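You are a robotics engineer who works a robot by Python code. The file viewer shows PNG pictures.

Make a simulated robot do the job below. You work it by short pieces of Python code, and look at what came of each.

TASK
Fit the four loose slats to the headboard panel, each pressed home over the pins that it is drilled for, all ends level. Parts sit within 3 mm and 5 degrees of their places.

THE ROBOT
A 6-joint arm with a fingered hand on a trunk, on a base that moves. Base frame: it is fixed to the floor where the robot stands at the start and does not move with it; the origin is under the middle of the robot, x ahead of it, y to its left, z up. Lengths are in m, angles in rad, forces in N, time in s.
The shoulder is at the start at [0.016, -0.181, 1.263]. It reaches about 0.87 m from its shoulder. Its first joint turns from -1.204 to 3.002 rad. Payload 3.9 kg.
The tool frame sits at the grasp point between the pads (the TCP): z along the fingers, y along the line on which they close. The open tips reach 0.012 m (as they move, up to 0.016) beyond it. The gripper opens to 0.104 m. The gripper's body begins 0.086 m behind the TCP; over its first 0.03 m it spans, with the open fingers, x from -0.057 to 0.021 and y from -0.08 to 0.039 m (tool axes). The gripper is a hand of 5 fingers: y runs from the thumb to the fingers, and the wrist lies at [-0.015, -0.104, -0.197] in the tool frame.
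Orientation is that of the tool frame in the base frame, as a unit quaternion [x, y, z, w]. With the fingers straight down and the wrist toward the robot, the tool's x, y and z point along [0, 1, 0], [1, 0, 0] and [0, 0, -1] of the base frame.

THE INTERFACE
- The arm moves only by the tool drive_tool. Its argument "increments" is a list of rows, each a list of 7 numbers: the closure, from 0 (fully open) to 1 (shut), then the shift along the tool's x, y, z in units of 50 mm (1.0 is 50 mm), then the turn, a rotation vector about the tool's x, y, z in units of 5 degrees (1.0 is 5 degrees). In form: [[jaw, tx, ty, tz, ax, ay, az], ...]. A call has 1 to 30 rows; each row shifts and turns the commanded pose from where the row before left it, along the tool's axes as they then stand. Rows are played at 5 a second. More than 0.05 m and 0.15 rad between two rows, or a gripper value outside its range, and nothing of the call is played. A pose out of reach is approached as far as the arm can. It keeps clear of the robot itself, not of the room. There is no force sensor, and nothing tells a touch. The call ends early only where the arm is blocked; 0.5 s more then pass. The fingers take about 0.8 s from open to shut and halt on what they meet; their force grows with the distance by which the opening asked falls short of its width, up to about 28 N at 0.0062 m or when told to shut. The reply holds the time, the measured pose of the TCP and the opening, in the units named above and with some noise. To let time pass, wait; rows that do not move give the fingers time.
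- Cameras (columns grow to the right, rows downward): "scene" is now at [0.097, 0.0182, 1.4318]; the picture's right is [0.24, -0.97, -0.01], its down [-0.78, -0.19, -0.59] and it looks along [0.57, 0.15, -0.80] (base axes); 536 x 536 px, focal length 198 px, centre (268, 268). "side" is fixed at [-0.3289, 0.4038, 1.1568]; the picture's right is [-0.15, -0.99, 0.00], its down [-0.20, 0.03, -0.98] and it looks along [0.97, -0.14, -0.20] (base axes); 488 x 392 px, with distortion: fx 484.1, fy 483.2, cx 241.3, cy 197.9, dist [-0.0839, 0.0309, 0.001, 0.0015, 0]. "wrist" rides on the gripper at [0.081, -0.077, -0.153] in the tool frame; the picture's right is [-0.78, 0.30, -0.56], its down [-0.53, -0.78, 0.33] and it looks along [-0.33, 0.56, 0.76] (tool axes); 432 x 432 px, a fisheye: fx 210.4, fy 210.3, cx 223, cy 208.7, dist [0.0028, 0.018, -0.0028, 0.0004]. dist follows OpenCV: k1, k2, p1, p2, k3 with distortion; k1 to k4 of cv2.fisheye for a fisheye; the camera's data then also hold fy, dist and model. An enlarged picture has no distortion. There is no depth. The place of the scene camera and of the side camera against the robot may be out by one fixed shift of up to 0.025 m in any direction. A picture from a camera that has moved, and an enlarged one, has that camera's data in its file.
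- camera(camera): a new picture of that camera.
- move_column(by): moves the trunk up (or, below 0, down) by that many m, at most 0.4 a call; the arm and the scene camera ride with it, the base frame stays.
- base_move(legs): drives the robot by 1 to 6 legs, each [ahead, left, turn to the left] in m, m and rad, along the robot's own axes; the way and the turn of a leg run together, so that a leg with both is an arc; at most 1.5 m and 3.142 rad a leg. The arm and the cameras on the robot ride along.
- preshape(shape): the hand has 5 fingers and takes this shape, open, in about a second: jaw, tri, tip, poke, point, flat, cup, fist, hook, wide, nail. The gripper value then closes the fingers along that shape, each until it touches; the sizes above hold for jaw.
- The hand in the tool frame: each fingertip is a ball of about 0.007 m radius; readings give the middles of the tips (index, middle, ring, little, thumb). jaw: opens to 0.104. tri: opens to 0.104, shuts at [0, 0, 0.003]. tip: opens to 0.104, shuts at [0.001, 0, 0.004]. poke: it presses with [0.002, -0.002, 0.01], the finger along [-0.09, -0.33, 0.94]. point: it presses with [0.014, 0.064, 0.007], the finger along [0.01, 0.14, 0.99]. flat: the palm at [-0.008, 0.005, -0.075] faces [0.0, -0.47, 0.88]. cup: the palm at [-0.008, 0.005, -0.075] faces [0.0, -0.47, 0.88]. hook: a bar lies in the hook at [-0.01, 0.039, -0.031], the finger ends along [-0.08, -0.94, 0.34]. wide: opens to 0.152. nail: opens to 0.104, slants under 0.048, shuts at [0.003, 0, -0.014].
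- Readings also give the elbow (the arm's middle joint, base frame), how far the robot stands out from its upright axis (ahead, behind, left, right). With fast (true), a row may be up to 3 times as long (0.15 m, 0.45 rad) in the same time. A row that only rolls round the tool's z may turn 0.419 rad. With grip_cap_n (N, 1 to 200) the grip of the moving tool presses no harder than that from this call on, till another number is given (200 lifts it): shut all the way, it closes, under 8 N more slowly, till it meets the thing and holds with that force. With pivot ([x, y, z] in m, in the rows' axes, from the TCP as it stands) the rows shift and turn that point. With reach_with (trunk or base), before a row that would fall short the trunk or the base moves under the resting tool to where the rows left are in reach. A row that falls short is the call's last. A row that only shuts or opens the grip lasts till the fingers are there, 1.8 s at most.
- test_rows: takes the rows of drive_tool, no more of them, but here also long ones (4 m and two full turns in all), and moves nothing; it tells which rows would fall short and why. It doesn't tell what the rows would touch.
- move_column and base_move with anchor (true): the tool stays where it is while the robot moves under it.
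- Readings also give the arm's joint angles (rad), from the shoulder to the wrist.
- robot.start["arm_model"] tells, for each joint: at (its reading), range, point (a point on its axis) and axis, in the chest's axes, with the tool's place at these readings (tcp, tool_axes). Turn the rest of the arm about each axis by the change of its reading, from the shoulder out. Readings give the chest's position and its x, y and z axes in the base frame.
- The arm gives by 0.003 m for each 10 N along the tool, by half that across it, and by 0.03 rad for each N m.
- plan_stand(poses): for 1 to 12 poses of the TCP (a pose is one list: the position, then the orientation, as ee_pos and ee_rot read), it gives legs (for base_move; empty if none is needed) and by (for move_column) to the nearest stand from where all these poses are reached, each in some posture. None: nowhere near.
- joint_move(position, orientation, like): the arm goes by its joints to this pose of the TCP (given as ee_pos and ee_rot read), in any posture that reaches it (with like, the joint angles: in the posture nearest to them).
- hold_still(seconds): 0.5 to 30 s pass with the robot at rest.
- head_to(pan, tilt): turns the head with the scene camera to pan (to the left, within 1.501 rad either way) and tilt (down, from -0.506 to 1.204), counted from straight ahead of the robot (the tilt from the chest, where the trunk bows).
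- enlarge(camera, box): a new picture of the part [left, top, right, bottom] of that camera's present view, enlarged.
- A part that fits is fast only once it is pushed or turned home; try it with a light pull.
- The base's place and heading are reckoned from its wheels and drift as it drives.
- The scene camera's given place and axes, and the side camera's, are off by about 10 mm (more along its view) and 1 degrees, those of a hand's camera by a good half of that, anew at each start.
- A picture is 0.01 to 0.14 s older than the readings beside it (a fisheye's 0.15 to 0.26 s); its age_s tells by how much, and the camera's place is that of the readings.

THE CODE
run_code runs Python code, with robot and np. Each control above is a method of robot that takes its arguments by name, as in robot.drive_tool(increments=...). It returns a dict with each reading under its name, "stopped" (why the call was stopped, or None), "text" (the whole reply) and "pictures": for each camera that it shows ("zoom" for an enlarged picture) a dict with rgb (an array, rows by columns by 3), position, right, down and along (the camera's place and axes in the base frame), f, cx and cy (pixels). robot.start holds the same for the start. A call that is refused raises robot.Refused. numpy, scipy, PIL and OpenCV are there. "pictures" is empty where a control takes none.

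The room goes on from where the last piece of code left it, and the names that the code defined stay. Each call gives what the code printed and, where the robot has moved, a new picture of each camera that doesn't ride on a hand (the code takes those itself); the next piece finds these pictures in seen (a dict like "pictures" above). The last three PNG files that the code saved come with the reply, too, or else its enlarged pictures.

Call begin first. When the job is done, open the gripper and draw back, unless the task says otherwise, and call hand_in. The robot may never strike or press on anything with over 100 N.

Request:
begin()

```text
The code runs in /workdir/runs/start0.
time: 0.0
ee_pos: [0.446, -0.3954, 1.0661]
ee_rot: [0.707, 0.707, 0.001, -0.001]
opening: 0.1037
shape: jaw
fingertips: [[0.0056, 0.0583, 0.0035], [-0.0109, 0.0587, 0.0043], [-0.0275, 0.0585, 0.0005], [-0.043, 0.0572, -0.0201], [-0.0002, -0.059, 0.0019]]
joint angles: [0.07, 1.379, 0.0, 2.194, 1.056, -1.197, 0.661]
elbow: [0.051, -0.5058, 1.2014]
trunk travel left (down, up): [-0.366, 0.091]
robot x, y, heading: [-0.0019, 0.0053, 0.004]
stands out: [0.522, 0.284, 0.284, 0.585]
chest position: [-0.0239, -0.0055, 1.2624]
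chest axes: [[0.9997, 0.0001, -0.0235], [0.0, 1.0, 0.0038], [0.0235, -0.0038, 0.9997]]
head pan, tilt: [0.243, 0.913]
at 0 s; pictures: scene, side
```

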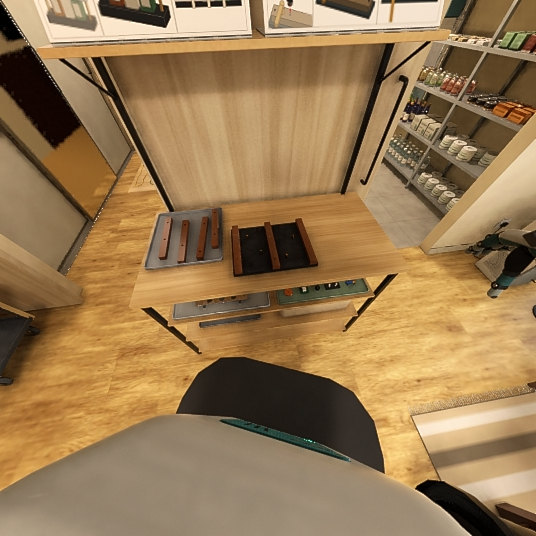

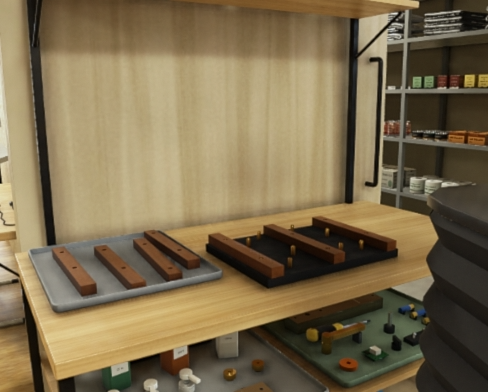

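```python
import numpy as np, json
from PIL import Image
print({k:v for k,v in robot.start.items() if k not in ('pictures','text')})
for k,p in robot.start['pictures'].items():
    print(k,{a:b for a,b in p.items() if a!='rgb'})
r=robot.enlarge(camera='scene',box=[135,180,235,280]); Image.fromarray(r['pictures']['zoom']['rgb']).save('a.png'); print(r['pictures']['zoom']['rgb'].shape,{a:b for a,b in r['pictures']['zoom'].items() if a!='rgb'})
r=robot.enlarge(camera='scene',box=[225,195,325,295]); Image.fromarray(r['pictures']['zoom']['rgb']).save('b.png')
r=robot.enlarge(camera='side',box=[200,170,410,320]); Image.fromarray(r['pictures']['zoom']['rgb']).save('c.png')
```

```text
{'stopped': None, 'time': 0.0, 'ee_pos': [0.446, -0.3954, 1.0661], 'ee_rot': [0.707, 0.707, 0.001, -0.001], 'opening': 0.1037, 'shape': 'jaw', 'fingertips': [[0.0056, 0.0583, 0.0035], [-0.0109, 0.0587, 0.0043], [-0.0275, 0.0585, 0.0005], [-0.043, 0.0572, -0.0201], [-0.0002, -0.059, 0.0019]], 'joint angles': [0.07, 1.379, 0.0, 2.194, 1.056, -1.197, 0.661], 'elbow': [0.051, -0.5058, 1.2014], 'trunk travel left (down, up)': [-0.366, 0.091], 'robot x, y, heading': [-0.0019, 0.0053, 0.004], 'stands out': [0.522, 0.284, 0.284, 0.585], 'chest position': [-0.0239, -0.0055, 1.2624], 'chest axes': [[0.9997, 0.0001, -0.0235], [0.0, 1.0, 0.0038], [0.0235, -0.0038, 0.9997]], 'head pan, tilt': [0.243, 0.913], 'arm_model': {'at': [0.07016, 1.37829, 0.0, 2.19318, 1.0554, -1.19747, 0.66148], 'range': [[-1.15192, 2.96706], [-0.40143, 2.56563], [0.0, 0.0], [0.03491, 2.51327], [-2.86234, 2.86234], [-2.00713, 2.00713], [-3.00197, 3.00197]], 'point': [[0.0396, -0.1067, 0.0015], [0.0396, -0.1764, 0.0017], [0.0409, -0.274, -0.0168], [0.0738, -0.5015, -0.058], [0.1693, -0.4698, -0.0452], [0.3645, -0.4003, 0.0129], [0.3986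, -0.4006, -0.0303]], 'axis': [[-0.0001, -1.0, 0.0038], [-0.9975, -0.0002, -0.0704], [0.0, 0.0, 0.0], [-0.0691, -0.1875, 0.9798], [0.8027, 0.5728, 0.1662], [0.4814, -0.7867, 0.3864], [0.6206, -0.0054, -0.7841]], 'slides': [False, False, False, False, False, False, False], 'tcp': [0.4735, -0.3866, -0.1819], 'tool_axes': [[0.0003, 1.0, -0.0066], [0.9997, -0.0002, 0.0237], [0.0237, -0.0066, -0.9997]]}}
scene {'position': array([0.097 , 0.0182, 1.4318]), 'right': array([ 0.2394, -0.9709, -0.0094]), 'down': array([-0.7824, -0.1872, -0.5939]), 'along': array([ 0.5749,  0.1495, -0.8045]), 'f': 197.8, 'cx': 268.0, 'cy': 268.0, 'age_s': 0.054}
wrist {'position': array([ 0.3687, -0.313 ,  1.2173]), 'right': array([ 0.2968, -0.7767,  0.5556]), 'down': array([-0.7777, -0.5342, -0.3314]), 'along': array([ 0.5542, -0.3338, -0.7625]), 'f': 210.4, 'cx': 223.0, 'cy': 208.7, 'fy': 210.3, 'dist': array([ 0.0028,  0.018 , -0.0028,  0.0004]), 'model': 'fisheye', 'age_s': 0.212}
side {'position': array([-0.3289,  0.4038,  1.1568]), 'right': array([-0.1466, -0.9892,  0.    ]), 'down': array([-0.1971,  0.0292, -0.98  ]), 'along': array([ 0.9694, -0.1436, -0.1992]), 'f': 484.1, 'cx': 241.3, 'cy': 197.9, 'fy': 483.2, 'dist': array([-0.0839,  0.0309,  0.001 ,  0.0015,  0.    ]), 'model': 'radial', 'age_s': 0.023}
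(536, 536, 3) {'position': array([0.097 , 0.0182, 1.4318]), 'right': array([ 0.2394, -0.9709, -0.0094]), 'down': array([-0.7824, -0.1872, -0.5939]), 'along': array([ 0.5749,  0.1495, -0.8045]), 'f': 1060.4, 'cx': 712.9, 'cy': 471.7, 'age_s': 0.054}
at 0 s; pictures: a.png, b.png, c.png
```

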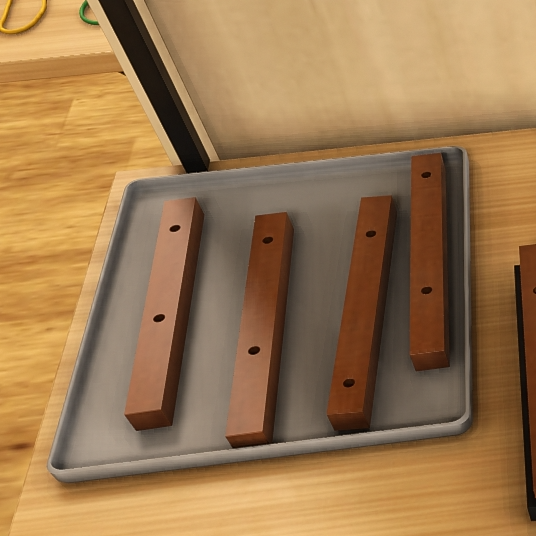

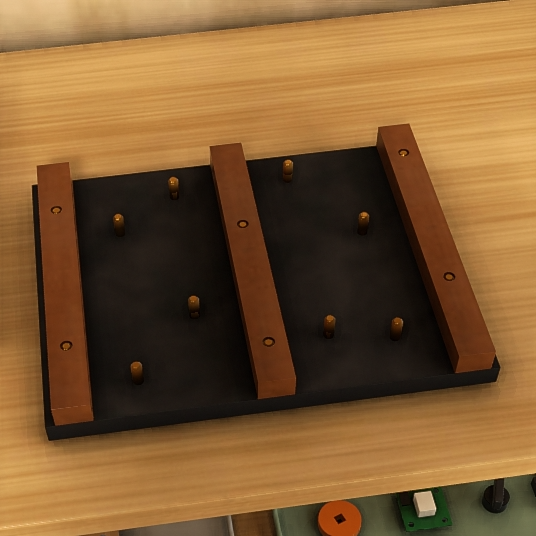

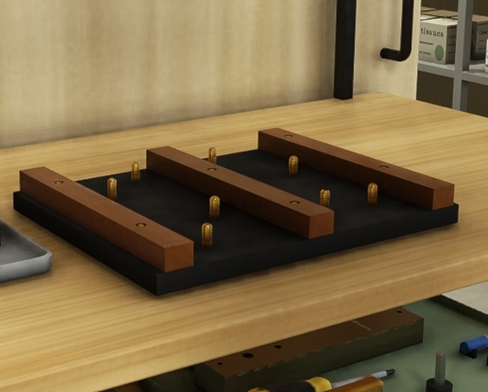

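```python
import cv2, pickle
def save(p,n,scale=1):
    im=Image.fromarray(p['rgb'])
    if scale!=1: im=im.resize((int(im.width*scale),int(im.height*scale)),Image.LANCZOS)
    im.save(n)
def zoom(cam,box):
    return robot.enlarge(camera=cam,box=[int(b) for b in box])['pictures']['zoom']
def cam(c):
    return robot.camera(camera=c)['pictures'][c]
def ray(p,u,v):
    if p.get('model')=='fisheye':
        K=np.array([[p['f'],0,p['cx']],[0,p['fy'],p['cy']],[0,0,1]])
        x,y=cv2.fisheye.undistortPoints(np.array([[[u,v]]],float),K,np.array(p['dist'],float))[0,0]
    elif p.get('model')=='radial':
        K=np.array([[p['f'],0,p['cx']],[0,p['fy'],p['cy']],[0,0,1]])
        x,y=cv2.undistortPoints(np.array([[[u,v]]],float),K,np.array(p['dist'],float))[0,0]
    else:
        x=(u-p['cx'])/p['f']; y=(v-p['cy'])/p.get('fy',p['f'])
    d=np.array(p['along'])+x*np.array(p['right'])+y*np.array(p['down'])
    return np.array(p['position']),d/np.linalg.norm(d)
def onz(p,u,v,z):
    o,d=ray(p,u,v); return o+d*(z-o[2])/d[2]
def tri(rays):
    A=np.zeros((3,3));b=np.zeros(3)
    for o,d in rays:
        M=np.eye(3)-np.outer(d,d);A+=M;b+=M@o
    X=np.linalg.solve(A,b)
    return X,[float(np.linalg.norm(np.cross(X-o,d))) for o,d in rays]
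np.set_printoptions(precision=4,suppress=True)
zA=zoom('scene',[135,180,235,280]); zB=zoom('scene',[225,195,325,295]); zC=zoom('side',[200,170,410,320])
pairs=[((137,365),(207,226)),((119,217),(112,180)),((194,299),(214,198)),((174,181),(135,164)),((288,163),(212,149)),((330,319),(325,191)),((363,215),(293,158)),((397,321),(372,185))]
for a,b in pairs: print(tri([ray(zB,*a),ray(zC,*b)]))
save(cam('wrist'),'a.png',2)
save(zoom('side',[20,190,230,350]),'b.png',1.5)
save(zoom('scene',[20,0,460,120]),'c.png',1.5)
```

```text
(array([0.5068, 0.1893, 0.8672]), [0.0005334996867527499, 0.0005334996867528137])
(array([0.6387, 0.2443, 0.8689]), [0.000983956496175384, 0.0009839564961753582])
(array([0.5709, 0.1668, 0.8698]), [0.00018825702429587455, 0.00018825702429590255])
(array([0.6851, 0.2143, 0.8701]), [0.0010667312612945847, 0.0010667312612945717])
(array([0.7201, 0.1309, 0.8736]), [0.0004369676484689022, 0.0004369676484688677])
(array([0.5709, 0.0685, 0.8728]), [0.0020824778409074666, 0.0020824778409075624])
(array([0.6744, 0.0633, 0.8747]), [0.0019513546516037718, 0.0019513546516039199])
(array([0.5779, 0.023 , 0.8744]), [0.002626821964520623, 0.002626821964520426])
at 0 s; pictures: a.png, b.png, c.png
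```

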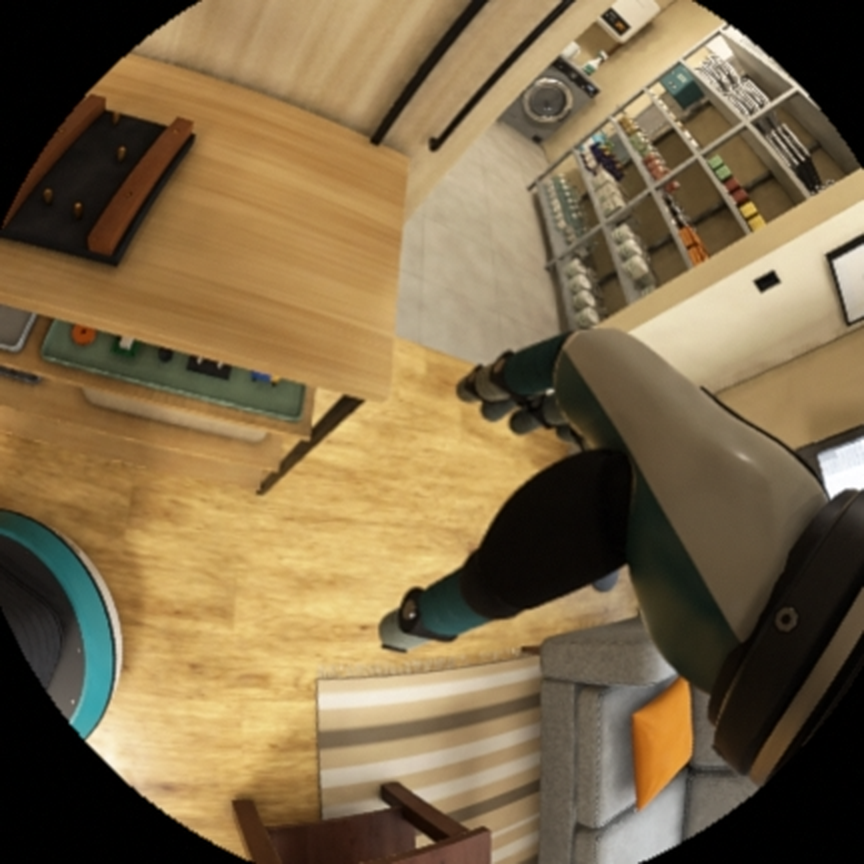

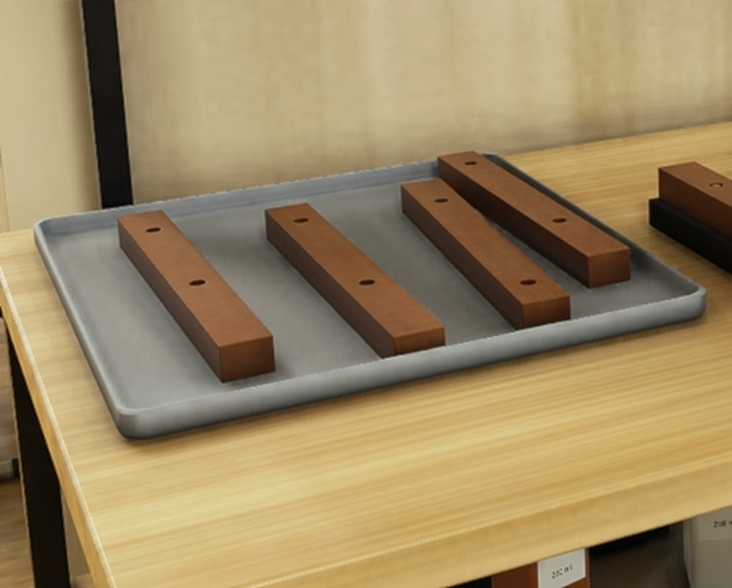

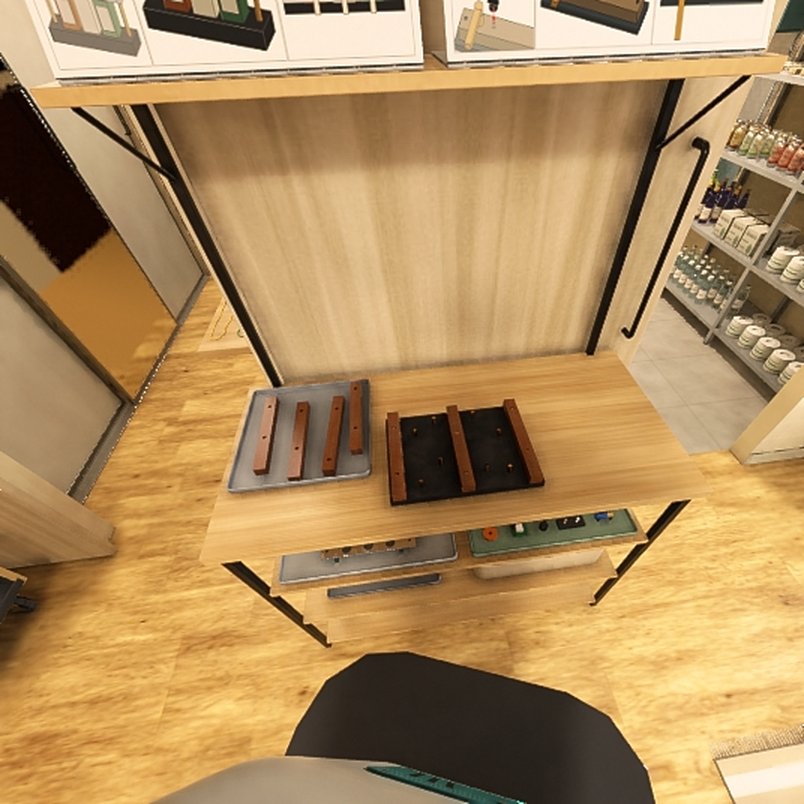

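```python
zD=zoom('side',[20,190,230,350])
s=1.5
P=[('s1 hole far',(175,228),(153,229)),('s1 hole near',(159,318),(197,282)),('s2 hf',(268,240),(300,220)),('s2 hn',(254,350),(367,282)),('s3 hf',(371,234),(441,200)),('s3 hn',(349,383),(528,282)),('s4 hf',(426,175),(470,162)),('s4 hn',(427,290),(559,220)),
('s1 nl',(125,414),(219,345)),('s1 nr',(162,410),(273,336)),('s1 fl',(165,199),(119,215)),('s1 fr',(196,197),(162,210)),('s1 nl bottom',(139,430),(222,382)),('s1 nr b',(172,426),(275,371)),
('s4 nl',(410,354),(588,256)),('s4 nr',(444,351),(630,249)),('s4 fl',(412,156),(437,156)),('s4 fr',(442,153),(474,151))]
for n,a,b in P: print(n,tri([ray(zA,*a),ray(zD,b[0]/s,b[1]/s)]))
P=[('L nl',(52,408),(164,248)),('L nr',(91,404),(193,242)),('L fl',(37,164),(19,170)),('L fr',(69,162),(42,167)),('R nl',(457,357),(433,188)),('R nr',(494,353),(454,184)),('R fl',(377,127),(258,130)),('panel nl top',(46,427),(157,275)),('panel nl bot',(49,440),(158,295)),('panel nr top',(500,367),(458,205))]
for n,a,b in P: print(n,tri([ray(zB,*a),ray(zC,*b)]))
sc=robot.start['pictures']['scene']
for n,uv in [('table nl',(130,306)),('table nr',(411,270)),('table fr',(356,193)),('table fl',(160,213))]: print(n,onz(sc,*uv,0.83))
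```

```text
s1 hole far (array([0.6592, 0.6291, 0.8471]), [0.004874487945057842, 0.004874487945058075])
s1 hole near (array([0.5627, 0.5861, 0.8459]), [0.004614110024804262, 0.004614110024804448])
s2 hf (array([0.662 , 0.5439, 0.8483]), [0.004366597678451127, 0.004366597678451076])
s2 hn (array([0.5472, 0.4944, 0.8474]), [0.003510739424174997, 0.0035107394241749154])
s3 hf (array([0.685 , 0.4609, 0.851 ]), [0.0035456273375238843, 0.0035456273375239046])
s3 hn (array([0.5317, 0.4078, 0.849 ]), [0.0027161118531265137, 0.0027161118531263875])
s4 hf (array([0.7638, 0.4452, 0.8533]), [0.0035918436832981936, 0.0035918436832983016])
s4 hn (array([0.6334, 0.3888, 0.8514]), [0.002697389508049422, 0.0026973895080493575])
s1 nl (array([0.4709, 0.5588, 0.8443]), [0.0044675516979006315, 0.004467551697900654])
s1 nr (array([0.4806, 0.5344, 0.8441]), [0.004198432630394096, 0.004198432630394243])
s1 fl (array([0.6895, 0.6558, 0.8479]), [0.0044149829021189295, 0.0044149829021187135])
s1 fr (array([0.699 , 0.6323, 0.8471]), [0.004553336688128863, 0.004553336688128944])
s1 nl bottom (array([0.4726, 0.5588, 0.8239]), [0.00466653726614207, 0.004666537266142086])
s1 nr b (array([0.4804, 0.5346, 0.8256]), [0.003995694216703035, 0.003995694216703037])
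s4 nl (array([0.5673, 0.3742, 0.8505]), [0.0021760512851369336, 0.002176051285136837])
s4 nr (array([0.5755, 0.35  , 0.851 ]), [0.0018933757187978768, 0.0018933757187979544])
s4 fl (array([0.7866, 0.4684, 0.8522]), [0.003578740326159603, 0.003578740326159791])
s4 fr (array([0.7959, 0.4437, 0.8525]), [0.003285328266422892, 0.003285328266423149])
L nl (array([0.4603, 0.2339, 0.8669]), [0.0001680096240562423, 0.00016800962405633227])
L nr (array([0.4687, 0.2095, 0.8677]), [7.603303544238085e-05, 7.603303544251422e-05])
L fl (array([0.6805, 0.3256, 0.8695]), [0.0018577747564769277, 0.0018577747564769145])
L fr (array([0.6897, 0.3026, 0.8686]), [0.002254032616514639, 0.002254032616514718])
R nl (array([ 0.5524, -0.0211,  0.8777]), [0.0037396559698814943, 0.0037396559698815446])
R nr (array([ 0.5614, -0.0447,  0.8777]), [0.003912963661007758, 0.003912963661007796])
R fl (array([0.7703, 0.0693, 0.8792]), [0.0012483909940609564, 0.001248390994060805])
panel nl top (array([0.4573, 0.24  , 0.8469]), [9.561282251167459e-05, 9.56128225117542e-05])
panel nl bot (array([0.4568, 0.2397, 0.8313]), [0.0007126071376524583, 0.0007126071376522664])
panel nr top (array([ 0.5678, -0.0526,  0.8562]), [0.004420740040445192, 0.00442074004044537])
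table nl [0.267  0.5401 0.83  ]
table nr [ 0.6419 -0.39    0.83  ]
table fr [ 1.1058 -0.1999  0.83  ]
table fl [0.7249 0.7125 0.83  ]
at 0 s; pictures: 011_zoom.png
```

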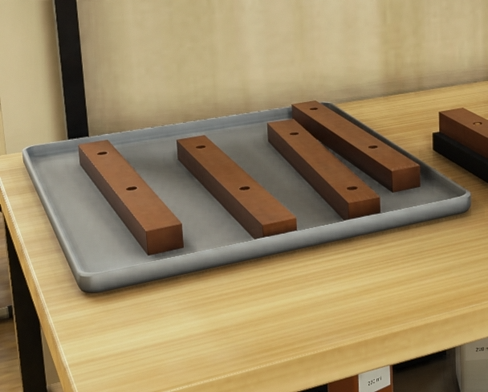

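```python
import time
from scipy.spatial.transform import Rotation as Rot
from scipy.optimize import least_squares
AM=robot.start['arm_model']
q0=np.array(AM['at']); JP=np.array(AM['point']); JA=np.array(AM['axis']); RG=np.array(AM['range'])
T0=np.array(AM['tcp']); R0=np.array(AM['tool_axes']).T
idx=[0,1,3,4,5,6]
def rodr(a,t):
    a=a/np.linalg.norm(a);K=np.array([[0,-a[2],a[1]],[a[2],0,-a[0]],[-a[1],a[0],0]])
    return np.eye(3)+np.sin(t)*K+(1-np.cos(t))*K@K
def fk(q):
    p=T0.copy();R=R0.copy()
    for i in idx[::-1]:
        Q=rodr(JA[i],q[i]-q0[i]); p=JP[i]+Q@(p-JP[i]); R=Q@R
    return p,R
def ik(p,R,qi):
    def f(x):
        q=np.zeros(7);q[idx]=x;pp,RR=fk(q)
        return np.r_[pp-p,0.3*Rot.from_matrix(RR@R.T).as_rotvec()]
    s=least_squares(f,np.clip(np.array(qi)[idx],RG[idx,0]+1e-3,RG[idx,1]-1e-3),bounds=(RG[idx,0],RG[idx,1]),max_nfev=60)
    q=np.zeros(7);q[idx]=s.x
    return q,np.linalg.norm(s.fun)
def Rdown(psi):
    # psi: heading of the tool's y axis
    y=np.array([np.cos(psi),np.sin(psi),0]);z=np.array([0,0,-1.]);return np.c_[np.cross(y,z),y,z]
# chest frame targets (robot squarely facing the bench)
for dz in (-0.41,-0.49):
  for x in (0.52,0.6):
    for y in (0.3,0.15,0.0,-0.15,-0.3,-0.45):
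        out=[]
        for sg in (1,-1):
            q=q0.copy()
            for ps in (0,0.8,np.pi/2):
                q,e=ik(np.array([x,y,dz]),Rdown(sg*ps),q)
            out.append((np.round(q[idx],2).tolist(),round(e,3)))
        print(dz,x,y,out)
```

```text
-0.41 0.52 0.3 [([1.17, -0.4, 0.03, 0.86, -1.09, -1.57], np.float64(0.146)), ([1.18, -0.4, 0.04, -0.11, -1.41, 1.97], np.float64(0.328))]
-0.41 0.52 0.15 [([0.79, -0.4, 0.82, 0.46, -1.52, -1.3], np.float64(0.059)), ([1.15, -0.4, 0.03, -0.37, -1.49, 2.04], np.float64(0.212))]
-0.41 0.52 0.0 [([0.53, -0.29, 1.39, 0.4, -1.82, -1.31], np.float64(0.0)), ([1.1, -0.4, 0.03, -0.62, -1.57, 2.11], np.float64(0.104))]
-0.41 0.52 -0.15 [([0.52, 0.07, 1.46, 0.76, -1.9, -1.32], np.float64(0.0)), ([0.46, -0.4, 1.2, -1.0, -1.75, 1.61], np.float64(0.0))]
-0.41 0.52 -0.3 [([0.6, 0.4, 1.23, 1.02, -1.87, -1.5], np.float64(0.0)), ([0.45, -0.07, 1.33, -0.72, -1.75, 1.46], np.float64(0.0))]
-0.41 0.52 -0.45 [([1.04, 0.55, 0.35, 0.83, -1.76, -2.06], np.float64(0.011)), ([0.48, 0.26, 1.24, -0.4, -1.64, 1.41], np.float64(0.0))]
-0.41 0.6 0.3 [([1.17, -0.4, 0.13, 0.79, -1.07, -1.51], np.float64(0.14)), ([1.19, -0.4, 0.07, -0.17, -1.33, 1.95], np.float64(0.317))]
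-0.41 0.6 0.15 [([1.18, -0.4, 0.16, 0.53, -1.15, -1.38], np.float64(0.019)), ([1.18, -0.4, 0.03, -0.42, -1.39, 2.03], np.float64(0.195))]
-0.41 0.6 0.0 [([0.85, -0.22, 0.85, 0.5, -1.59, -1.37], np.float64(0.0)), ([1.13, -0.4, 0.03, -0.65, -1.48, 2.1], np.float64(0.069))]
-0.41 0.6 -0.15 [([0.85, 0.05, 0.89, 0.69, -1.72, -1.5], np.float64(0.0)), ([0.77, -0.32, 0.72, -0.85, -1.67, 1.79], np.float64(0.0))]
-0.41 0.6 -0.3 [([1.11, 0.29, 0.33, 0.75, -1.63, -1.86], np.float64(0.008)), ([0.72, -0.06, 0.87, -0.68, -1.61, 1.59], np.float64(0.0))]
-0.41 0.6 -0.45 [([1.1, 0.49, 0.34, 0.78, -1.66, -2.02], np.float64(0.061)), ([0.81, 0.2, 0.69, -0.5, -1.42, 1.48], np.float64(0.0))]
-0.49 0.52 0.3 [([1.03, -0.4, 0.05, 0.85, -0.96, -1.69], np.float64(0.14)), ([1.04, -0.4, 0.13, 2.79, 1.33, -1.12], np.float64(0.229))]
-0.49 0.52 0.15 [([1.07, -0.4, 0.03, 0.58, -1.01, -1.52], np.float64(0.03)), ([0.99, -0.4, 0.03, -0.49, -1.29, 2.11], np.float64(0.201))]
-0.49 0.52 0.0 [([0.52, -0.26, 1.16, 0.42, -1.6, -1.42], np.float64(0.0)), ([0.95, -0.4, 0.03, -0.73, -1.4, 2.21], np.float64(0.082))]
-0.49 0.52 -0.15 [([0.51, 0.06, 1.21, 0.71, -1.7, -1.49], np.float64(0.0)), ([0.45, -0.35, 0.98, -0.95, -1.59, 1.79], np.float64(0.0))]
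-0.49 0.52 -0.3 [([0.63, 0.34, 0.92, 0.91, -1.7, -1.72], np.float64(0.0)), ([0.42, -0.06, 1.11, -0.7, -1.56, 1.62], np.float64(0.0))]
-0.49 0.52 -0.45 [([0.91, 0.52, 0.35, 0.87, -1.61, -2.12], np.float64(0.035)), ([0.47, 0.23, 0.99, -0.44, -1.42, 1.53], np.float64(0.0))]
-0.49 0.6 0.3 [([1.03, -0.4, 0.16, 0.76, -0.96, -1.6], np.float64(0.146)), ([1.05, -0.4, 0.06, -0.28, -1.14, 1.99], np.float64(0.315))]
-0.49 0.6 0.15 [([0.99, -0.26, 0.08, -2.54, 0.95, 1.46], np.float64(0.039)), ([1.03, -0.4, 0.03, -0.54, -1.22, 2.11], np.float64(0.191))]
-0.49 0.6 0.0 [([1.01, -0.19, 0.29, 0.57, -1.24, -1.58], np.float64(0.005)), ([0.99, -0.4, 0.03, -0.75, -1.33, 2.2], np.float64(0.064))]
-0.49 0.6 -0.15 [([1.01, 0.04, 0.31, 0.68, -1.39, -1.76], np.float64(0.005)), ([0.88, -0.28, 0.26, -0.81, -1.41, 2.05], np.float64(0.0))]
-0.49 0.6 -0.3 [([0.99, 0.27, 0.33, 0.76, -1.48, -1.92], np.float64(0.032)), ([0.76, -0.05, 0.53, -0.69, -1.37, 1.78], np.float64(0.0))]
-0.49 0.6 -0.45 [([0.98, 0.46, 0.34, 0.81, -1.51, -2.07], np.float64(0.083)), ([0.98, 0.19, 0.07, -0.62, -1.04, 1.74], np.float64(0.004))]
at 0 s; pictures: none, as the robot has not moved
```

```python
TH=0.375
def pose(p,psi): return list(map(float,p))+Rot.from_matrix(Rdown(psi)).as_quat().tolist()
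S={1:[0.585,0.595,0.84],2:[0.587,0.512,0.84],3:[0.612,0.436,0.84],4:[0.681,0.409,0.84]}
C={'A':[0.592,0.225,0.86],'B':[0.608,0.182,0.86],'C':[0.640,0.098,0.86],'D':[0.655,0.055,0.86]}
L=TH+np.pi/2; Rr=TH-np.pi/2
def up(p,h=0.1): return [p[0],p[1],p[2]+h]
def tryst(name,ps):
    r=robot.plan_stand(poses=ps); print(name,r['text'] if isinstance(r,dict) else r)
tryst('all natural',[pose(S[k],L) for k in S]+[pose(C[k],L) for k in C])
tryst('pick flipped, place natural',[pose(S[k],Rr) for k in (1,3,4)]+[pose(S[2],L)]+[pose(C[k],L) for k in C])
tryst('pick natural, place flipped',[pose(S[k],L) for k in S]+[pose(C[k],Rr) for k in 'ACD']+[pose(C['B'],L)])
tryst('place natural',[pose(C[k],L) for k in C]+[pose(up(C[k]),L) for k in C])
tryst('place both',[pose(C[k],L) for k in C]+[pose(C[k],Rr) for k in C])
tryst('pick both',[pose(S[k],L) for k in S]+[pose(S[k],Rr) for k in S])
```

```text
all natural legs: [[0.075, 0.225, 0.0], [0.0, 0.0, 0.524]]
by: -0.2
pick flipped, place natural legs: None
by: None
pick natural, place flipped legs: [[0.0, 0.375, 0.0], [0.0, 0.0, 0.524]]
by: -0.2
place natural legs: [[0.15, 0.0, 0.0], [0.0, 0.0, 0.524]]
by: 0.0
place both legs: [[0.0, 0.15, 0.0], [0.0, 0.0, 1.047]]
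by: 0.0
pick both legs: None
by: None
at 0 s; pictures: scene, side
```

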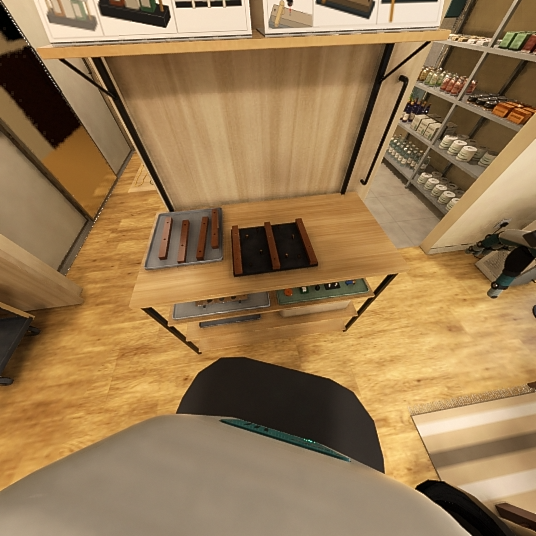

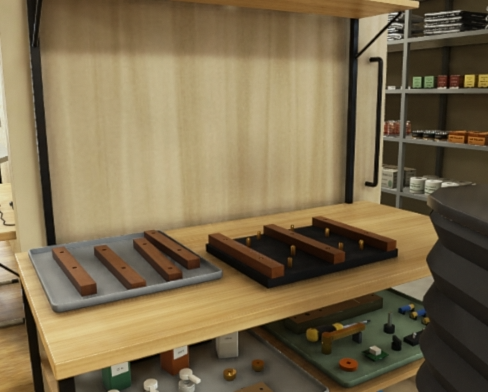

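```python
def fkj(q):
    # returns tool pose and joint axes/points
    Rc=np.eye(3);tc=np.zeros(3);ax=[];pt=[]
    for i in idx:
        ax.append(Rc@JA[i]);pt.append(Rc@JP[i]+tc)
        Q=rodr(JA[i],q[i]-q0[i]); t=JP[i]-Q@JP[i]
        tc=Rc@t+tc;Rc=Rc@Q
    return Rc@T0+tc,Rc@R0,np.array(ax),np.array(pt)
def ik2(p,R,q,n=25):
    q=np.array(q,float)
    for _ in range(n):
        pp,RR,ax,pt=fkj(q)
        E=R@RR.T; w=cv2.Rodrigues(E)[0].ravel()
        e=np.r_[p-pp,0.3*w]
        if np.linalg.norm(e)<2e-4: break
        J=np.r_[np.cross(ax,pp-pt).T,0.3*ax.T]
        dq=J.T@np.linalg.solve(J@J.T+1e-4*np.eye(6),e)
        m=np.abs(dq).max()
        if m>0.4: dq*=0.4/m
        q[idx]+=dq
    return q,np.linalg.norm(e)
qN=np.array([0.52,0.07,0,1.46,0.76,-1.9,-1.32]); qF=np.array([0.45,-0.07,0,1.33,-0.72,-1.75,1.46])
def margin(q,e):
    if e>1e-3: return -1
    lo=RG[idx,0].copy(); lo[2]=0.3
    return min((q[idx]-lo).min(),(RG[idx,1]-q[idx]).min())
av=np.array([np.cos(TH),np.sin(TH),0]); lv=np.array([-np.sin(TH),np.cos(TH),0])
def evalstand(a,l,h,zc,poses):
    b=a*av+l*lv; Rb=rodr(np.array([0,0,1.]),TH+h); c=b+Rb@np.array([-0.022,-0.01,zc])
    out=[]
    for p,psi in poses:
        q,e=ik2(Rb.T@(np.array(p)-c),Rb.T@Rdown(psi),qN if psi==L else qF)
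        out.append(margin(q,e))
    return out
poses=[(S[1],L),(S[4],L),(up(S[1],0.07),L),(C['A'],Rr),(up(C['A'],0.05),Rr),(C['D'],Rr),(up(C['D'],0.05),Rr),(C['B'],L),(up(C['B'],0.05),L)]
res=[]
t=time.time()
for a in (0.06,0.11):
  for l in (0.2,0.28,0.36,0.44):
    for h in (0,0.25,0.5):
      for zc in (1.1,1.2,1.3):
        m=evalstand(a,l,h,zc,poses); res.append((min(m),a,l,h,zc,np.round(m,2)))
res.sort(key=lambda r:-r[0])
for r in res[:15]: print(r)
print(time.time()-t)
```

```text
(np.float64(-0.3127235028203965), 0.11, 0.2, 0.25, 1.1, array([ 0.09,  0.22,  0.22, -0.23, -0.3 , -0.23, -0.31,  0.18,  0.11]))
(np.float64(-0.3253643782036608), 0.11, 0.28, 0.25, 1.1, array([ 0.29,  0.18,  0.18, -0.25, -0.33, -0.11, -0.2 ,  0.2 ,  0.11]))
(-1, 0.06, 0.2, 0, 1.1, array([-1.  , -1.  , -1.  ,  0.02, -0.05,  0.1 ,  0.03, -0.08, -0.16]))
(-1, 0.06, 0.2, 0, 1.2, array([-1.  , -1.  , -1.  ,  0.14,  0.1 ,  0.28,  0.19,  0.1 ,  0.  ]))
(-1, 0.06, 0.2, 0, 1.3, array([-1.  , -1.  , -1.  ,  0.17,  0.15,  0.49,  0.4 ,  0.19,  0.22]))
(-1, 0.06, 0.2, 0.25, 1.1, array([-1.  , -1.  , -1.  , -0.15, -0.22, -0.1 , -0.17,  0.04, -0.04]))
(-1, 0.06, 0.2, 0.25, 1.2, array([-1.  , -1.  , -1.  ,  0.02, -0.07,  0.1 , -0.01,  0.18,  0.11]))
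(-1, 0.06, 0.2, 0.25, 1.3, array([-1.  , -1.  , -1.  ,  0.24,  0.12,  0.35,  0.21,  0.33,  0.25]))
(-1, 0.06, 0.2, 0.5, 1.1, array([ 0.04,  0.27,  0.2 , -0.38, -0.44, -1.  , -1.  , -1.  , -1.  ]))
(-1, 0.06, 0.2, 0.5, 1.2, array([-1.  , -1.  , -1.  , -0.18, -0.29,  0.06,  0.05,  0.73,  0.78]))
(-1, 0.06, 0.2, 0.5, 1.3, array([-1.  , -1.  , -1.  ,  0.07, -0.06,  0.25,  0.14,  0.65,  0.68]))
(-1, 0.06, 0.28, 0, 1.1, array([-1.  , -1.  , -1.  ,  0.05, -0.03,  0.2 ,  0.13, -0.06, -0.14]))
(-1, 0.06, 0.28, 0, 1.2, array([-1.  , -1.  , -1.  ,  0.22,  0.13,  0.39,  0.28,  0.15,  0.03]))
(-1, 0.06, 0.28, 0, 1.3, array([-1.  , -1.  , -1.  ,  0.31,  0.3 ,  0.31,  0.51, -1.  , -1.  ]))
(-1, 0.06, 0.28, 0.25, 1.1, array([-1.  , -1.  , -1.  , -0.15, -0.21,  0.01, -0.07,  0.02, -0.07]))
5.633950710296631
at 0 s; pictures: none, as the robot has not moved
```

```python
def search(poses,As,Ls,Hs,Zs,n=6):
    res=[]
    for a in As:
      for l in Ls:
        for h in Hs:
          for zc in Zs:
            m=evalstand(a,l,h,zc,poses); res.append((round(float(min(m)),2),a,round(l,2),h,zc,np.round(m,2)))
    res.sort(key=lambda r:-r[0])
    for r in res[:n]: print(r)
print('place'); search([(C['A'],L),(up(C['A']),L),(C['D'],L),(up(C['D']),L)],(0.06,0.1),(-0.05,0.05,0.15,0.25),(0,0.25,0.5,0.75),(1.26,1.32))
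for k in (1,3,4):
    print('pick flipped',k,np.dot(S[k],av),np.dot(S[k],lv)); search([(S[k],Rr),(up(S[k]),Rr)],(0.06,0.1),np.dot(S[k],lv)+np.array([0.1,0.2,0.3,0.4]),(-0.2,0,0.25,0.5),(1.26,1.32),4)
for uv in [(82,304),(33,330),(5,380),(125,160),(199,352),(346,330)]:
    p=onz(sc,*uv,0); print(uv,p@av,p@lv)
robot.head_to(pan=1.3,tilt=0.9)
save(cam('scene'),'a.png',1.5)
```

```text
place
(0.56, 0.06, 0.15, 0.5, 1.32, array([0.61, 0.58, 0.56, 0.66]))
(0.46, 0.1, 0.05, 0.5, 1.32, array([0.55, 0.46, 0.83, 0.54]))
(0.42, 0.06, 0.15, 0.5, 1.26, array([0.59, 0.57, 0.61, 0.42]))
(0.39, 0.06, 0.05, 0.5, 1.32, array([0.53, 0.39, 0.65, 0.72]))
(0.34, 0.1, 0.25, 0.5, 1.32, array([0.82, 0.35, 0.34, 0.49]))
(0.32, 0.06, 0.05, 0.5, 1.26, array([0.44, 0.32, 0.69, 0.79]))
pick flipped 1 0.7622791136249022 0.33938260552248917
(0.22, 0.1, np.float64(0.74), 0.5, 1.32, array([0.22, 0.33]))
(0.21, 0.06, np.float64(0.64), 0.5, 1.26, array([0.22, 0.21]))
(0.2, 0.1, np.float64(0.64), 0.5, 1.32, array([0.39, 0.2 ]))
(0.19, 0.1, np.float64(0.74), 0.5, 1.26, array([0.45, 0.19]))
pick flipped 3 0.729165487291853 0.1815425353531079
(0.26, 0.1, np.float64(0.48), 0.25, 1.32, array([0.26, 0.27]))
(0.24, 0.1, np.float64(0.58), 0.25, 1.26, array([0.45, 0.24]))
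(0.23, 0.1, np.float64(0.58), 0.5, 1.32, array([0.52, 0.23]))
(0.22, 0.06, np.float64(0.48), 0.5, 1.32, array([0.31, 0.22]))
pick flipped 4 0.7834811549184796 0.1311460250545381
(0.27, 0.1, np.float64(0.53), 0.5, 1.26, array([0.31, 0.27]))
(0.14, 0.1, np.float64(0.43), 0.5, 1.26, array([0.4 , 0.14]))
(0.09, 0.1, np.float64(0.43), 0.5, 1.32, array([0.09, 0.28]))
(0.08, 0.1, np.float64(0.23), 0.5, 1.26, array([0.15, 0.08]))
(82, 304) 0.9994126740681893 1.3771355437042598
(33, 330) 0.824675286649863 1.6497097439789765
(5, 380) 0.49703409877570337 1.6437878596725077
(125, 160) 3.4862540055995392 1.7467224530624896
(199, 352) 0.5016312630751312 0.4190659983429025
(346, 330) 0.5110847948169831 -0.6335351950193392
at 2 s; pictures: scene, side, a.png
```

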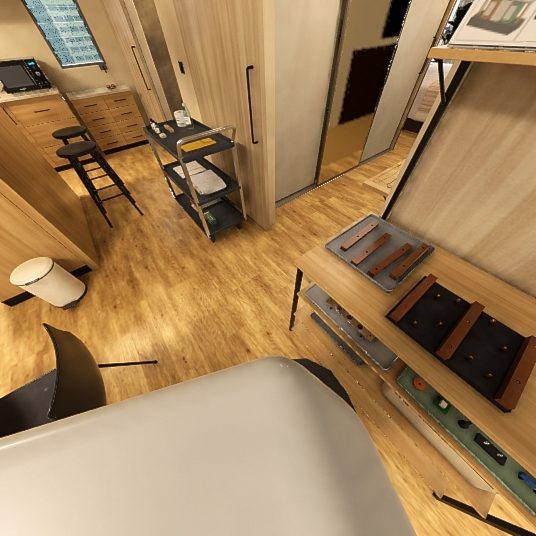

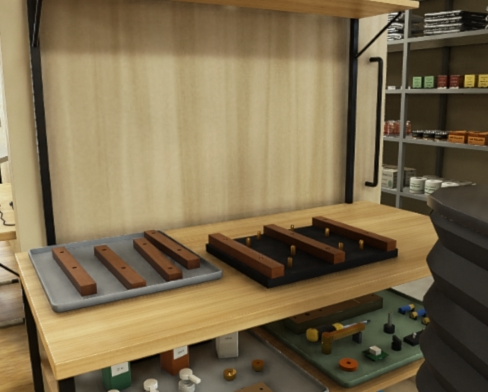

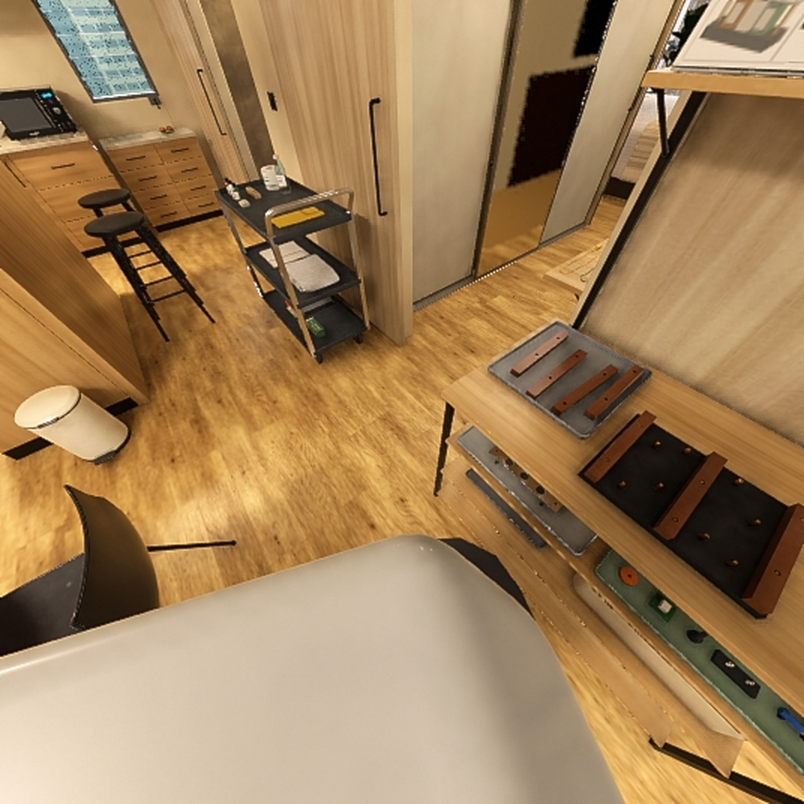

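```python
p=seen['scene']
for uv,z in [((157,362),0),((44,324),0.8),((105,385),0.5),((50,420),0.8),((291,330),0),((297,263),0.83),((431,50),1.55)]:
    x=onz(p,*uv,z); print(uv,z,round(x@av,3),round(x@lv,3))
print('place flipped'); search([(C['A'],Rr),(up(C['A']),Rr),(C['D'],Rr),(up(C['D']),Rr)],(0.02,0.06,0.1),(0.1,0.2,0.3,0.4),(0,0.25,0.5),(1.26,1.32))
print('pick natural'); search([(S[1],L),(up(S[1]),L),(S[4],L),(up(S[4]),L)],(0.06,0.1),(0.2,0.3,0.4),(0.25,0.5,0.75,1.0),(1.2,1.26,1.32))
```

```text
(157, 362) 0 -0.37 0.817
(44, 324) 0.8 -0.405 0.765
(105, 385) 0.5 -0.424 0.602
(50, 420) 0.8 -0.4 0.433
(291, 330) 0 0.498 0.43
(297, 263) 0.83 0.442 0.415
(431, 50) 1.55 -1.423 -0.584
place flipped
(0.2, 0.1, 0.3, 0, 1.32, array([0.34, 0.2 , 0.53, 0.35]))
(0.17, 0.02, 0.3, 0.25, 1.32, array([0.45, 0.19, 0.17, 0.42]))
(0.16, 0.02, 0.2, 0, 1.26, array([0.18, 0.16, 0.25, 0.32]))
(0.15, 0.06, 0.2, 0, 1.32, array([0.17, 0.15, 0.41, 0.33]))
(0.15, 0.06, 0.3, 0, 1.26, array([0.34, 0.15, 0.42, 0.34]))
(0.14, 0.02, 0.1, 0.25, 1.32, array([0.21, 0.14, 0.42, 0.16]))
pick natural
(0.51, 0.1, 0.2, 0.75, 1.32, array([0.51, 0.52, 0.57, 0.6 ]))
(0.5, 0.1, 0.4, 0.75, 1.2, array([0.66, 0.59, 0.5 , 0.55]))
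(0.46, 0.1, 0.3, 0.75, 1.26, array([0.6 , 0.46, 0.63, 0.65]))
(0.4, 0.1, 0.2, 0.75, 1.26, array([0.6 , 0.4 , 0.62, 0.55]))
(0.36, 0.1, 0.3, 0.75, 1.2, array([0.51, 0.36, 0.64, 0.64]))
(0.32, 0.06, 0.2, 0.75, 1.2, array([0.53, 0.33, 0.47, 0.32]))
at 2 s; pictures: none, as the robot has not moved
```

```python
sd=robot.start['pictures']['side']
X,e=tri([ray(sc,448,35),ray(sd,418,5)]); print('shelf corner',X,X@av,X@lv,e)
ST={}
def upd(r):
    global ST
    ST=r
    if r.get('stopped'): print('STOPPED:',r['stopped'])
    return r
def show():
    print({k:ST[k] for k in ('time','ee_pos','ee_rot','opening','joint angles','robot x, y, heading','chest position')})
def goto_base(a,l,h):
    x,y,hd=ST['robot x, y, heading']
    b=a*av+l*lv; d=b[:2]-np.array([x,y])
    ah=d@np.array([np.cos(hd),np.sin(hd)]); lf=d@np.array([-np.sin(hd),np.cos(hd)])
    legs=[]
    if np.hypot(ah,lf)>0.005: legs.append([float(ah),float(lf),0.0])
    if abs(TH+h-hd)>0.005: legs.append([0.0,0.0,float(TH+h-hd)])
    return upd(robot.base_move(legs=legs))
upd(robot.move_column(by=0.055)); show()
r=goto_base(0.07,0.12,0.45); print(r['text'])
upd(robot.head_to(pan=-0.75,tilt=0.85))
```

```text
shelf corner [ 0.8025 -0.1927  1.3854] 0.6760938369136394 -0.4732576823295523 [0.0004543622269570781, 0.0004543622269569842]
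{'time': 3.0, 'ee_pos': [0.4459, -0.3949, 1.1192], 'ee_rot': [0.707, 0.707, 0.002, -0.002], 'opening': 0.1037, 'joint angles': [0.162, 1.201, 0.0, 2.168, 1.0, -1.363, 0.565], 'robot x, y, heading': [-0.0019, 0.0053, 0.004], 'chest position': [-0.029, -0.005, 1.3181]}
time: 6.3
ee_pos: [0.6176, 0.1801, 1.1195]
ee_rot: [0.374, 0.928, 0.0, -0.001]
opening: 0.1037
shape: jaw
fingertips: [[0.0056, 0.0583, 0.0035], [-0.0109, 0.0587, 0.0043], [-0.0275, 0.0585, 0.0005], [-0.043, 0.0572, -0.0201], [-0.0002, -0.059, 0.0019]]
joint angles: [0.162, 1.203, 0.0, 2.171, 1.002, -1.363, 0.567]
elbow: [0.4174, -0.1656, 1.2056]
trunk travel left (down, up): [-0.421, 0.036]
robot x, y, heading: [0.026, 0.1285, 0.804]
stands out: [0.523, 0.313, 0.284, 0.573]
chest position: [0.0079, 0.109, 1.3178]
chest axes: [[0.6929, 0.721, -0.0051], [-0.721, 0.6929, 0.0036], [0.0062, 0.0011, 1.0]]
head pan, tilt: [1.299, 0.899]
at 9 s; pictures: scene, side
```

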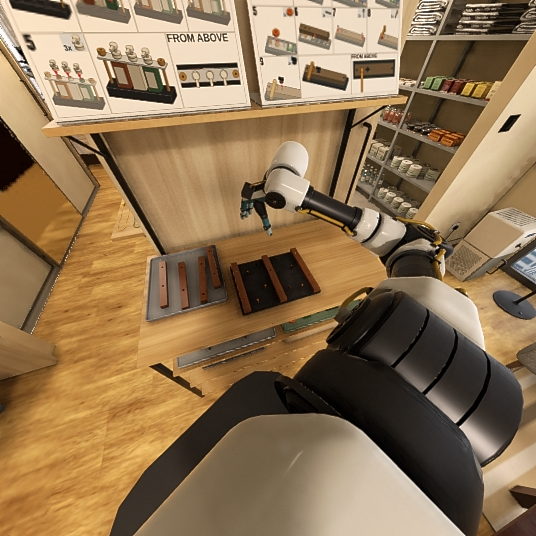

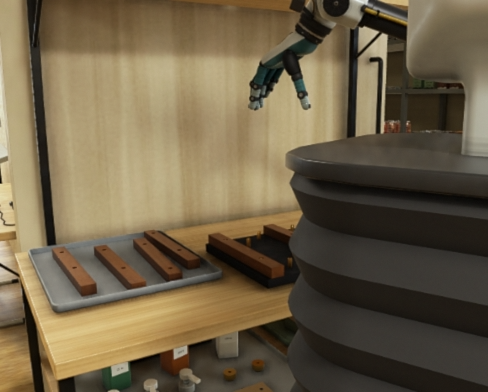

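```python
JAW=0.0
def cur():
    return np.array(ST['ee_pos']),Rot.from_quat(ST['ee_rot']).as_matrix()
def rows_to(p0,R0_,p1,R1,jaw,step=0.03,astep=0.12,nmin=1):
    w=Rot.from_matrix(R0_.T@R1).as_rotvec()
    n=int(max(nmin,np.ceil(np.linalg.norm(p1-p0)/step),np.ceil(np.linalg.norm(w)/astep)))
    rows=[];R=R0_.copy()
    for i in range(n):
        t=R.T@((p1-p0)/n)
        rows.append([float(jaw)]+(t/0.05).tolist()+(w/n/np.radians(5)).tolist())
        R=R@Rot.from_rotvec(w/n).as_matrix()
    return rows
def play(rows,**kw):
    for i in range(0,len(rows),30):
        r=upd(robot.drive_tool(increments=rows[i:i+30],**kw))
        if r.get('stopped'): break
    return r
def move(p1,R1=None,step=0.03,astep=0.12,test=True,verbose=True,**kw):
    p0,R0_=cur(); p1=np.array(p1,float)
    if R1 is None: R1=R0_
    rows=rows_to(p0,R0_,p1,R1,JAW,step,astep)
    r=play(rows,**kw)
    p,R=cur()
    if verbose: print('err mm',np.round((p-p1)*1000,1),'deg',np.round(np.degrees(Rot.from_matrix(R@R1.T).as_rotvec()),2),'q',ST['joint angles'])
    return r
def B(a,l,z): return a*av+l*lv+np.array([0,0,z])
p0,R0_=cur()
rows=rows_to(p0,R0_,B(0.61,-0.06,0.98),Rdown(L),0)
print(robot.test_rows(increments=rows)['text'])
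move(B(0.61,-0.06,0.98),Rdown(L))
w=cam('wrist'); save(w,'a.png',2)
print(ST['text'])
```

```text
every row is in reach
fingertips at the last pose, as now bent (base frame): [[0.562, 0.22, 0.979], [0.578, 0.228, 0.978], [0.593, 0.234, 0.982], [0.608, 0.238, 1.001], [0.611, 0.114, 0.98]]
err mm [0.3 2.6 3.7] deg [-0.23 -0.04  0.08] q [0.201, 0.962, 0.0, 1.77, 1.52, -1.492, -0.909]
time: 11.8
ee_pos: [0.5899, 0.1702, 0.9837]
ee_rot: [-0.187, 0.982, -0.002, 0.0]
opening: 0.1037
shape: jaw
fingertips: [[0.0056, 0.0583, 0.0035], [-0.0109, 0.0587, 0.0043], [-0.0275, 0.0585, 0.0005], [-0.043, 0.0572, -0.0201], [-0.0002, -0.059, 0.0019]]
joint angles: [0.201, 0.962, 0.0, 1.77, 1.52, -1.492, -0.909]
elbow: [0.4036, -0.1233, 1.1377]
joints allow a turn about the tool's z of: [2.618, -0.524]
trunk travel left (down, up): [-0.421, 0.036]
robot x, y, heading: [0.026, 0.1285, 0.804]
stands out: [0.491, 0.313, 0.284, 0.534]
chest position: [0.0077, 0.1079, 1.3154]
chest axes: [[0.693, 0.7209, -0.0051], [-0.7209, 0.693, 0.0038], [0.0063, 0.001, 1.0]]
head pan, tilt: [-0.75, 0.85]
at 12 s; pictures: scene, side, a.png
```

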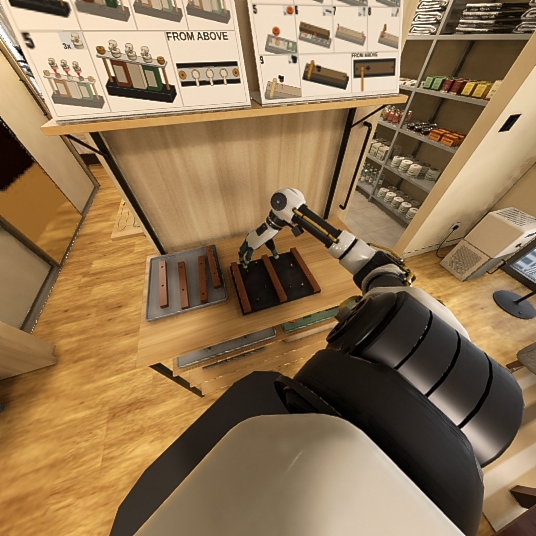

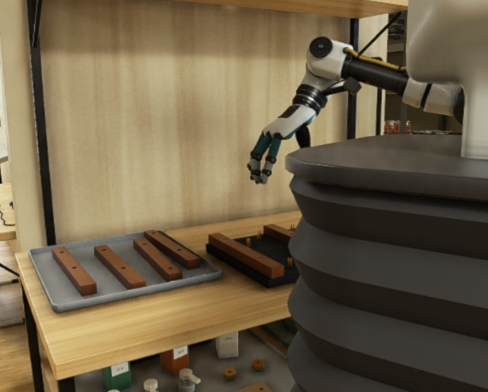

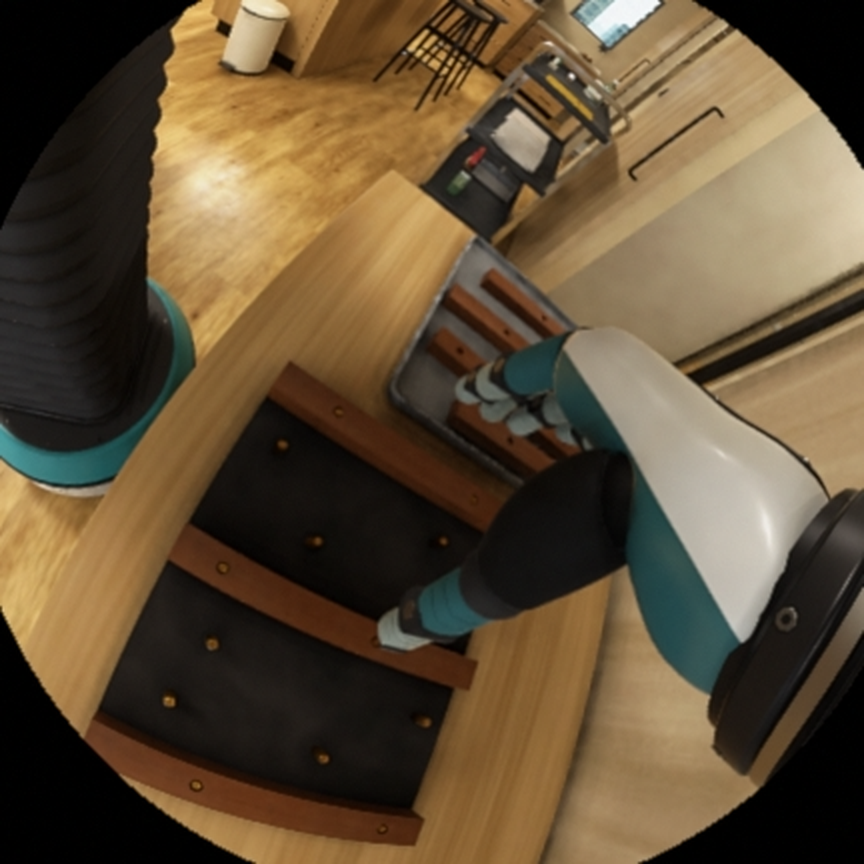

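```python
for i in range(4):
    upd(robot.hold_still(seconds=0.5)); print(ST['ee_pos'],ST['ee_rot'],ST['chest position'])
z1=zoom('wrist',[70,262,170,362]); print({a:b for a,b in z1.items() if a!='rgb'},z1['rgb'].shape); save(z1,'a.png',2)
z2=zoom('wrist',[120,170,192,242]); print({a:b for a,b in z2.items() if a!='rgb'}); save(z2,'b.png',2)
z3=zoom('wrist',[40,160,270,420]); print({a:b for a,b in z3.items() if a!='rgb'}); save(z3,'c.png',2)
print({a:b for a,b in cam('wrist').items() if a!='rgb'})
```

```text
[0.59, 0.1701, 0.9836] [-0.187, 0.982, -0.002, 0.0] [0.0077, 0.1079, 1.3154]
[0.59, 0.1701, 0.9836] [-0.187, 0.982, -0.002, 0.0] [0.0077, 0.1079, 1.3154]
[0.59, 0.1701, 0.9836] [-0.187, 0.982, -0.002, 0.0] [0.0077, 0.1079, 1.3154]
[0.59, 0.1701, 0.9836] [-0.187, 0.982, -0.002, 0.0] [0.0077, 0.1079, 1.3154]
{'position': array([0.5429, 0.0681, 1.1352]), 'right': array([0.6138, 0.5638, 0.5526]), 'down': array([ 0.7824, -0.5278, -0.3305]), 'along': array([ 0.1053,  0.6352, -0.7651]), 'f': 500.4, 'cx': 563.2, 'cy': -132.5, 'age_s': 0.197} (432, 432, 3)
{'position': array([0.5429, 0.0681, 1.1352]), 'right': array([0.6138, 0.5638, 0.5526]), 'down': array([ 0.7824, -0.5278, -0.3305]), 'along': array([ 0.1053,  0.6352, -0.7651]), 'f': 1109.7, 'cx': 596.8, 'cy': 231.7, 'age_s': 0.197}
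{'position': array([0.5429, 0.0681, 1.1352]), 'right': array([0.6138, 0.5638, 0.5526]), 'down': array([ 0.7824, -0.5278, -0.3305]), 'along': array([ 0.1053,  0.6352, -0.7651]), 'f': 173.5, 'cx': 371.9, 'cy': 59.8, 'age_s': 0.197}
{'position': array([0.5429, 0.0681, 1.1352]), 'right': array([0.6138, 0.5638, 0.5526]), 'down': array([ 0.7824, -0.5278, -0.3305]), 'along': array([ 0.1053,  0.6352, -0.7651]), 'f': 210.4, 'cx': 223.0, 'cy': 208.7, 'fy': 210.3, 'dist': array([ 0.0028,  0.018 , -0.0028,  0.0004]), 'model': 'fisheye', 'age_s': 0.197}
at 14 s; pictures: scene, side, a.png, b.png, c.png
```

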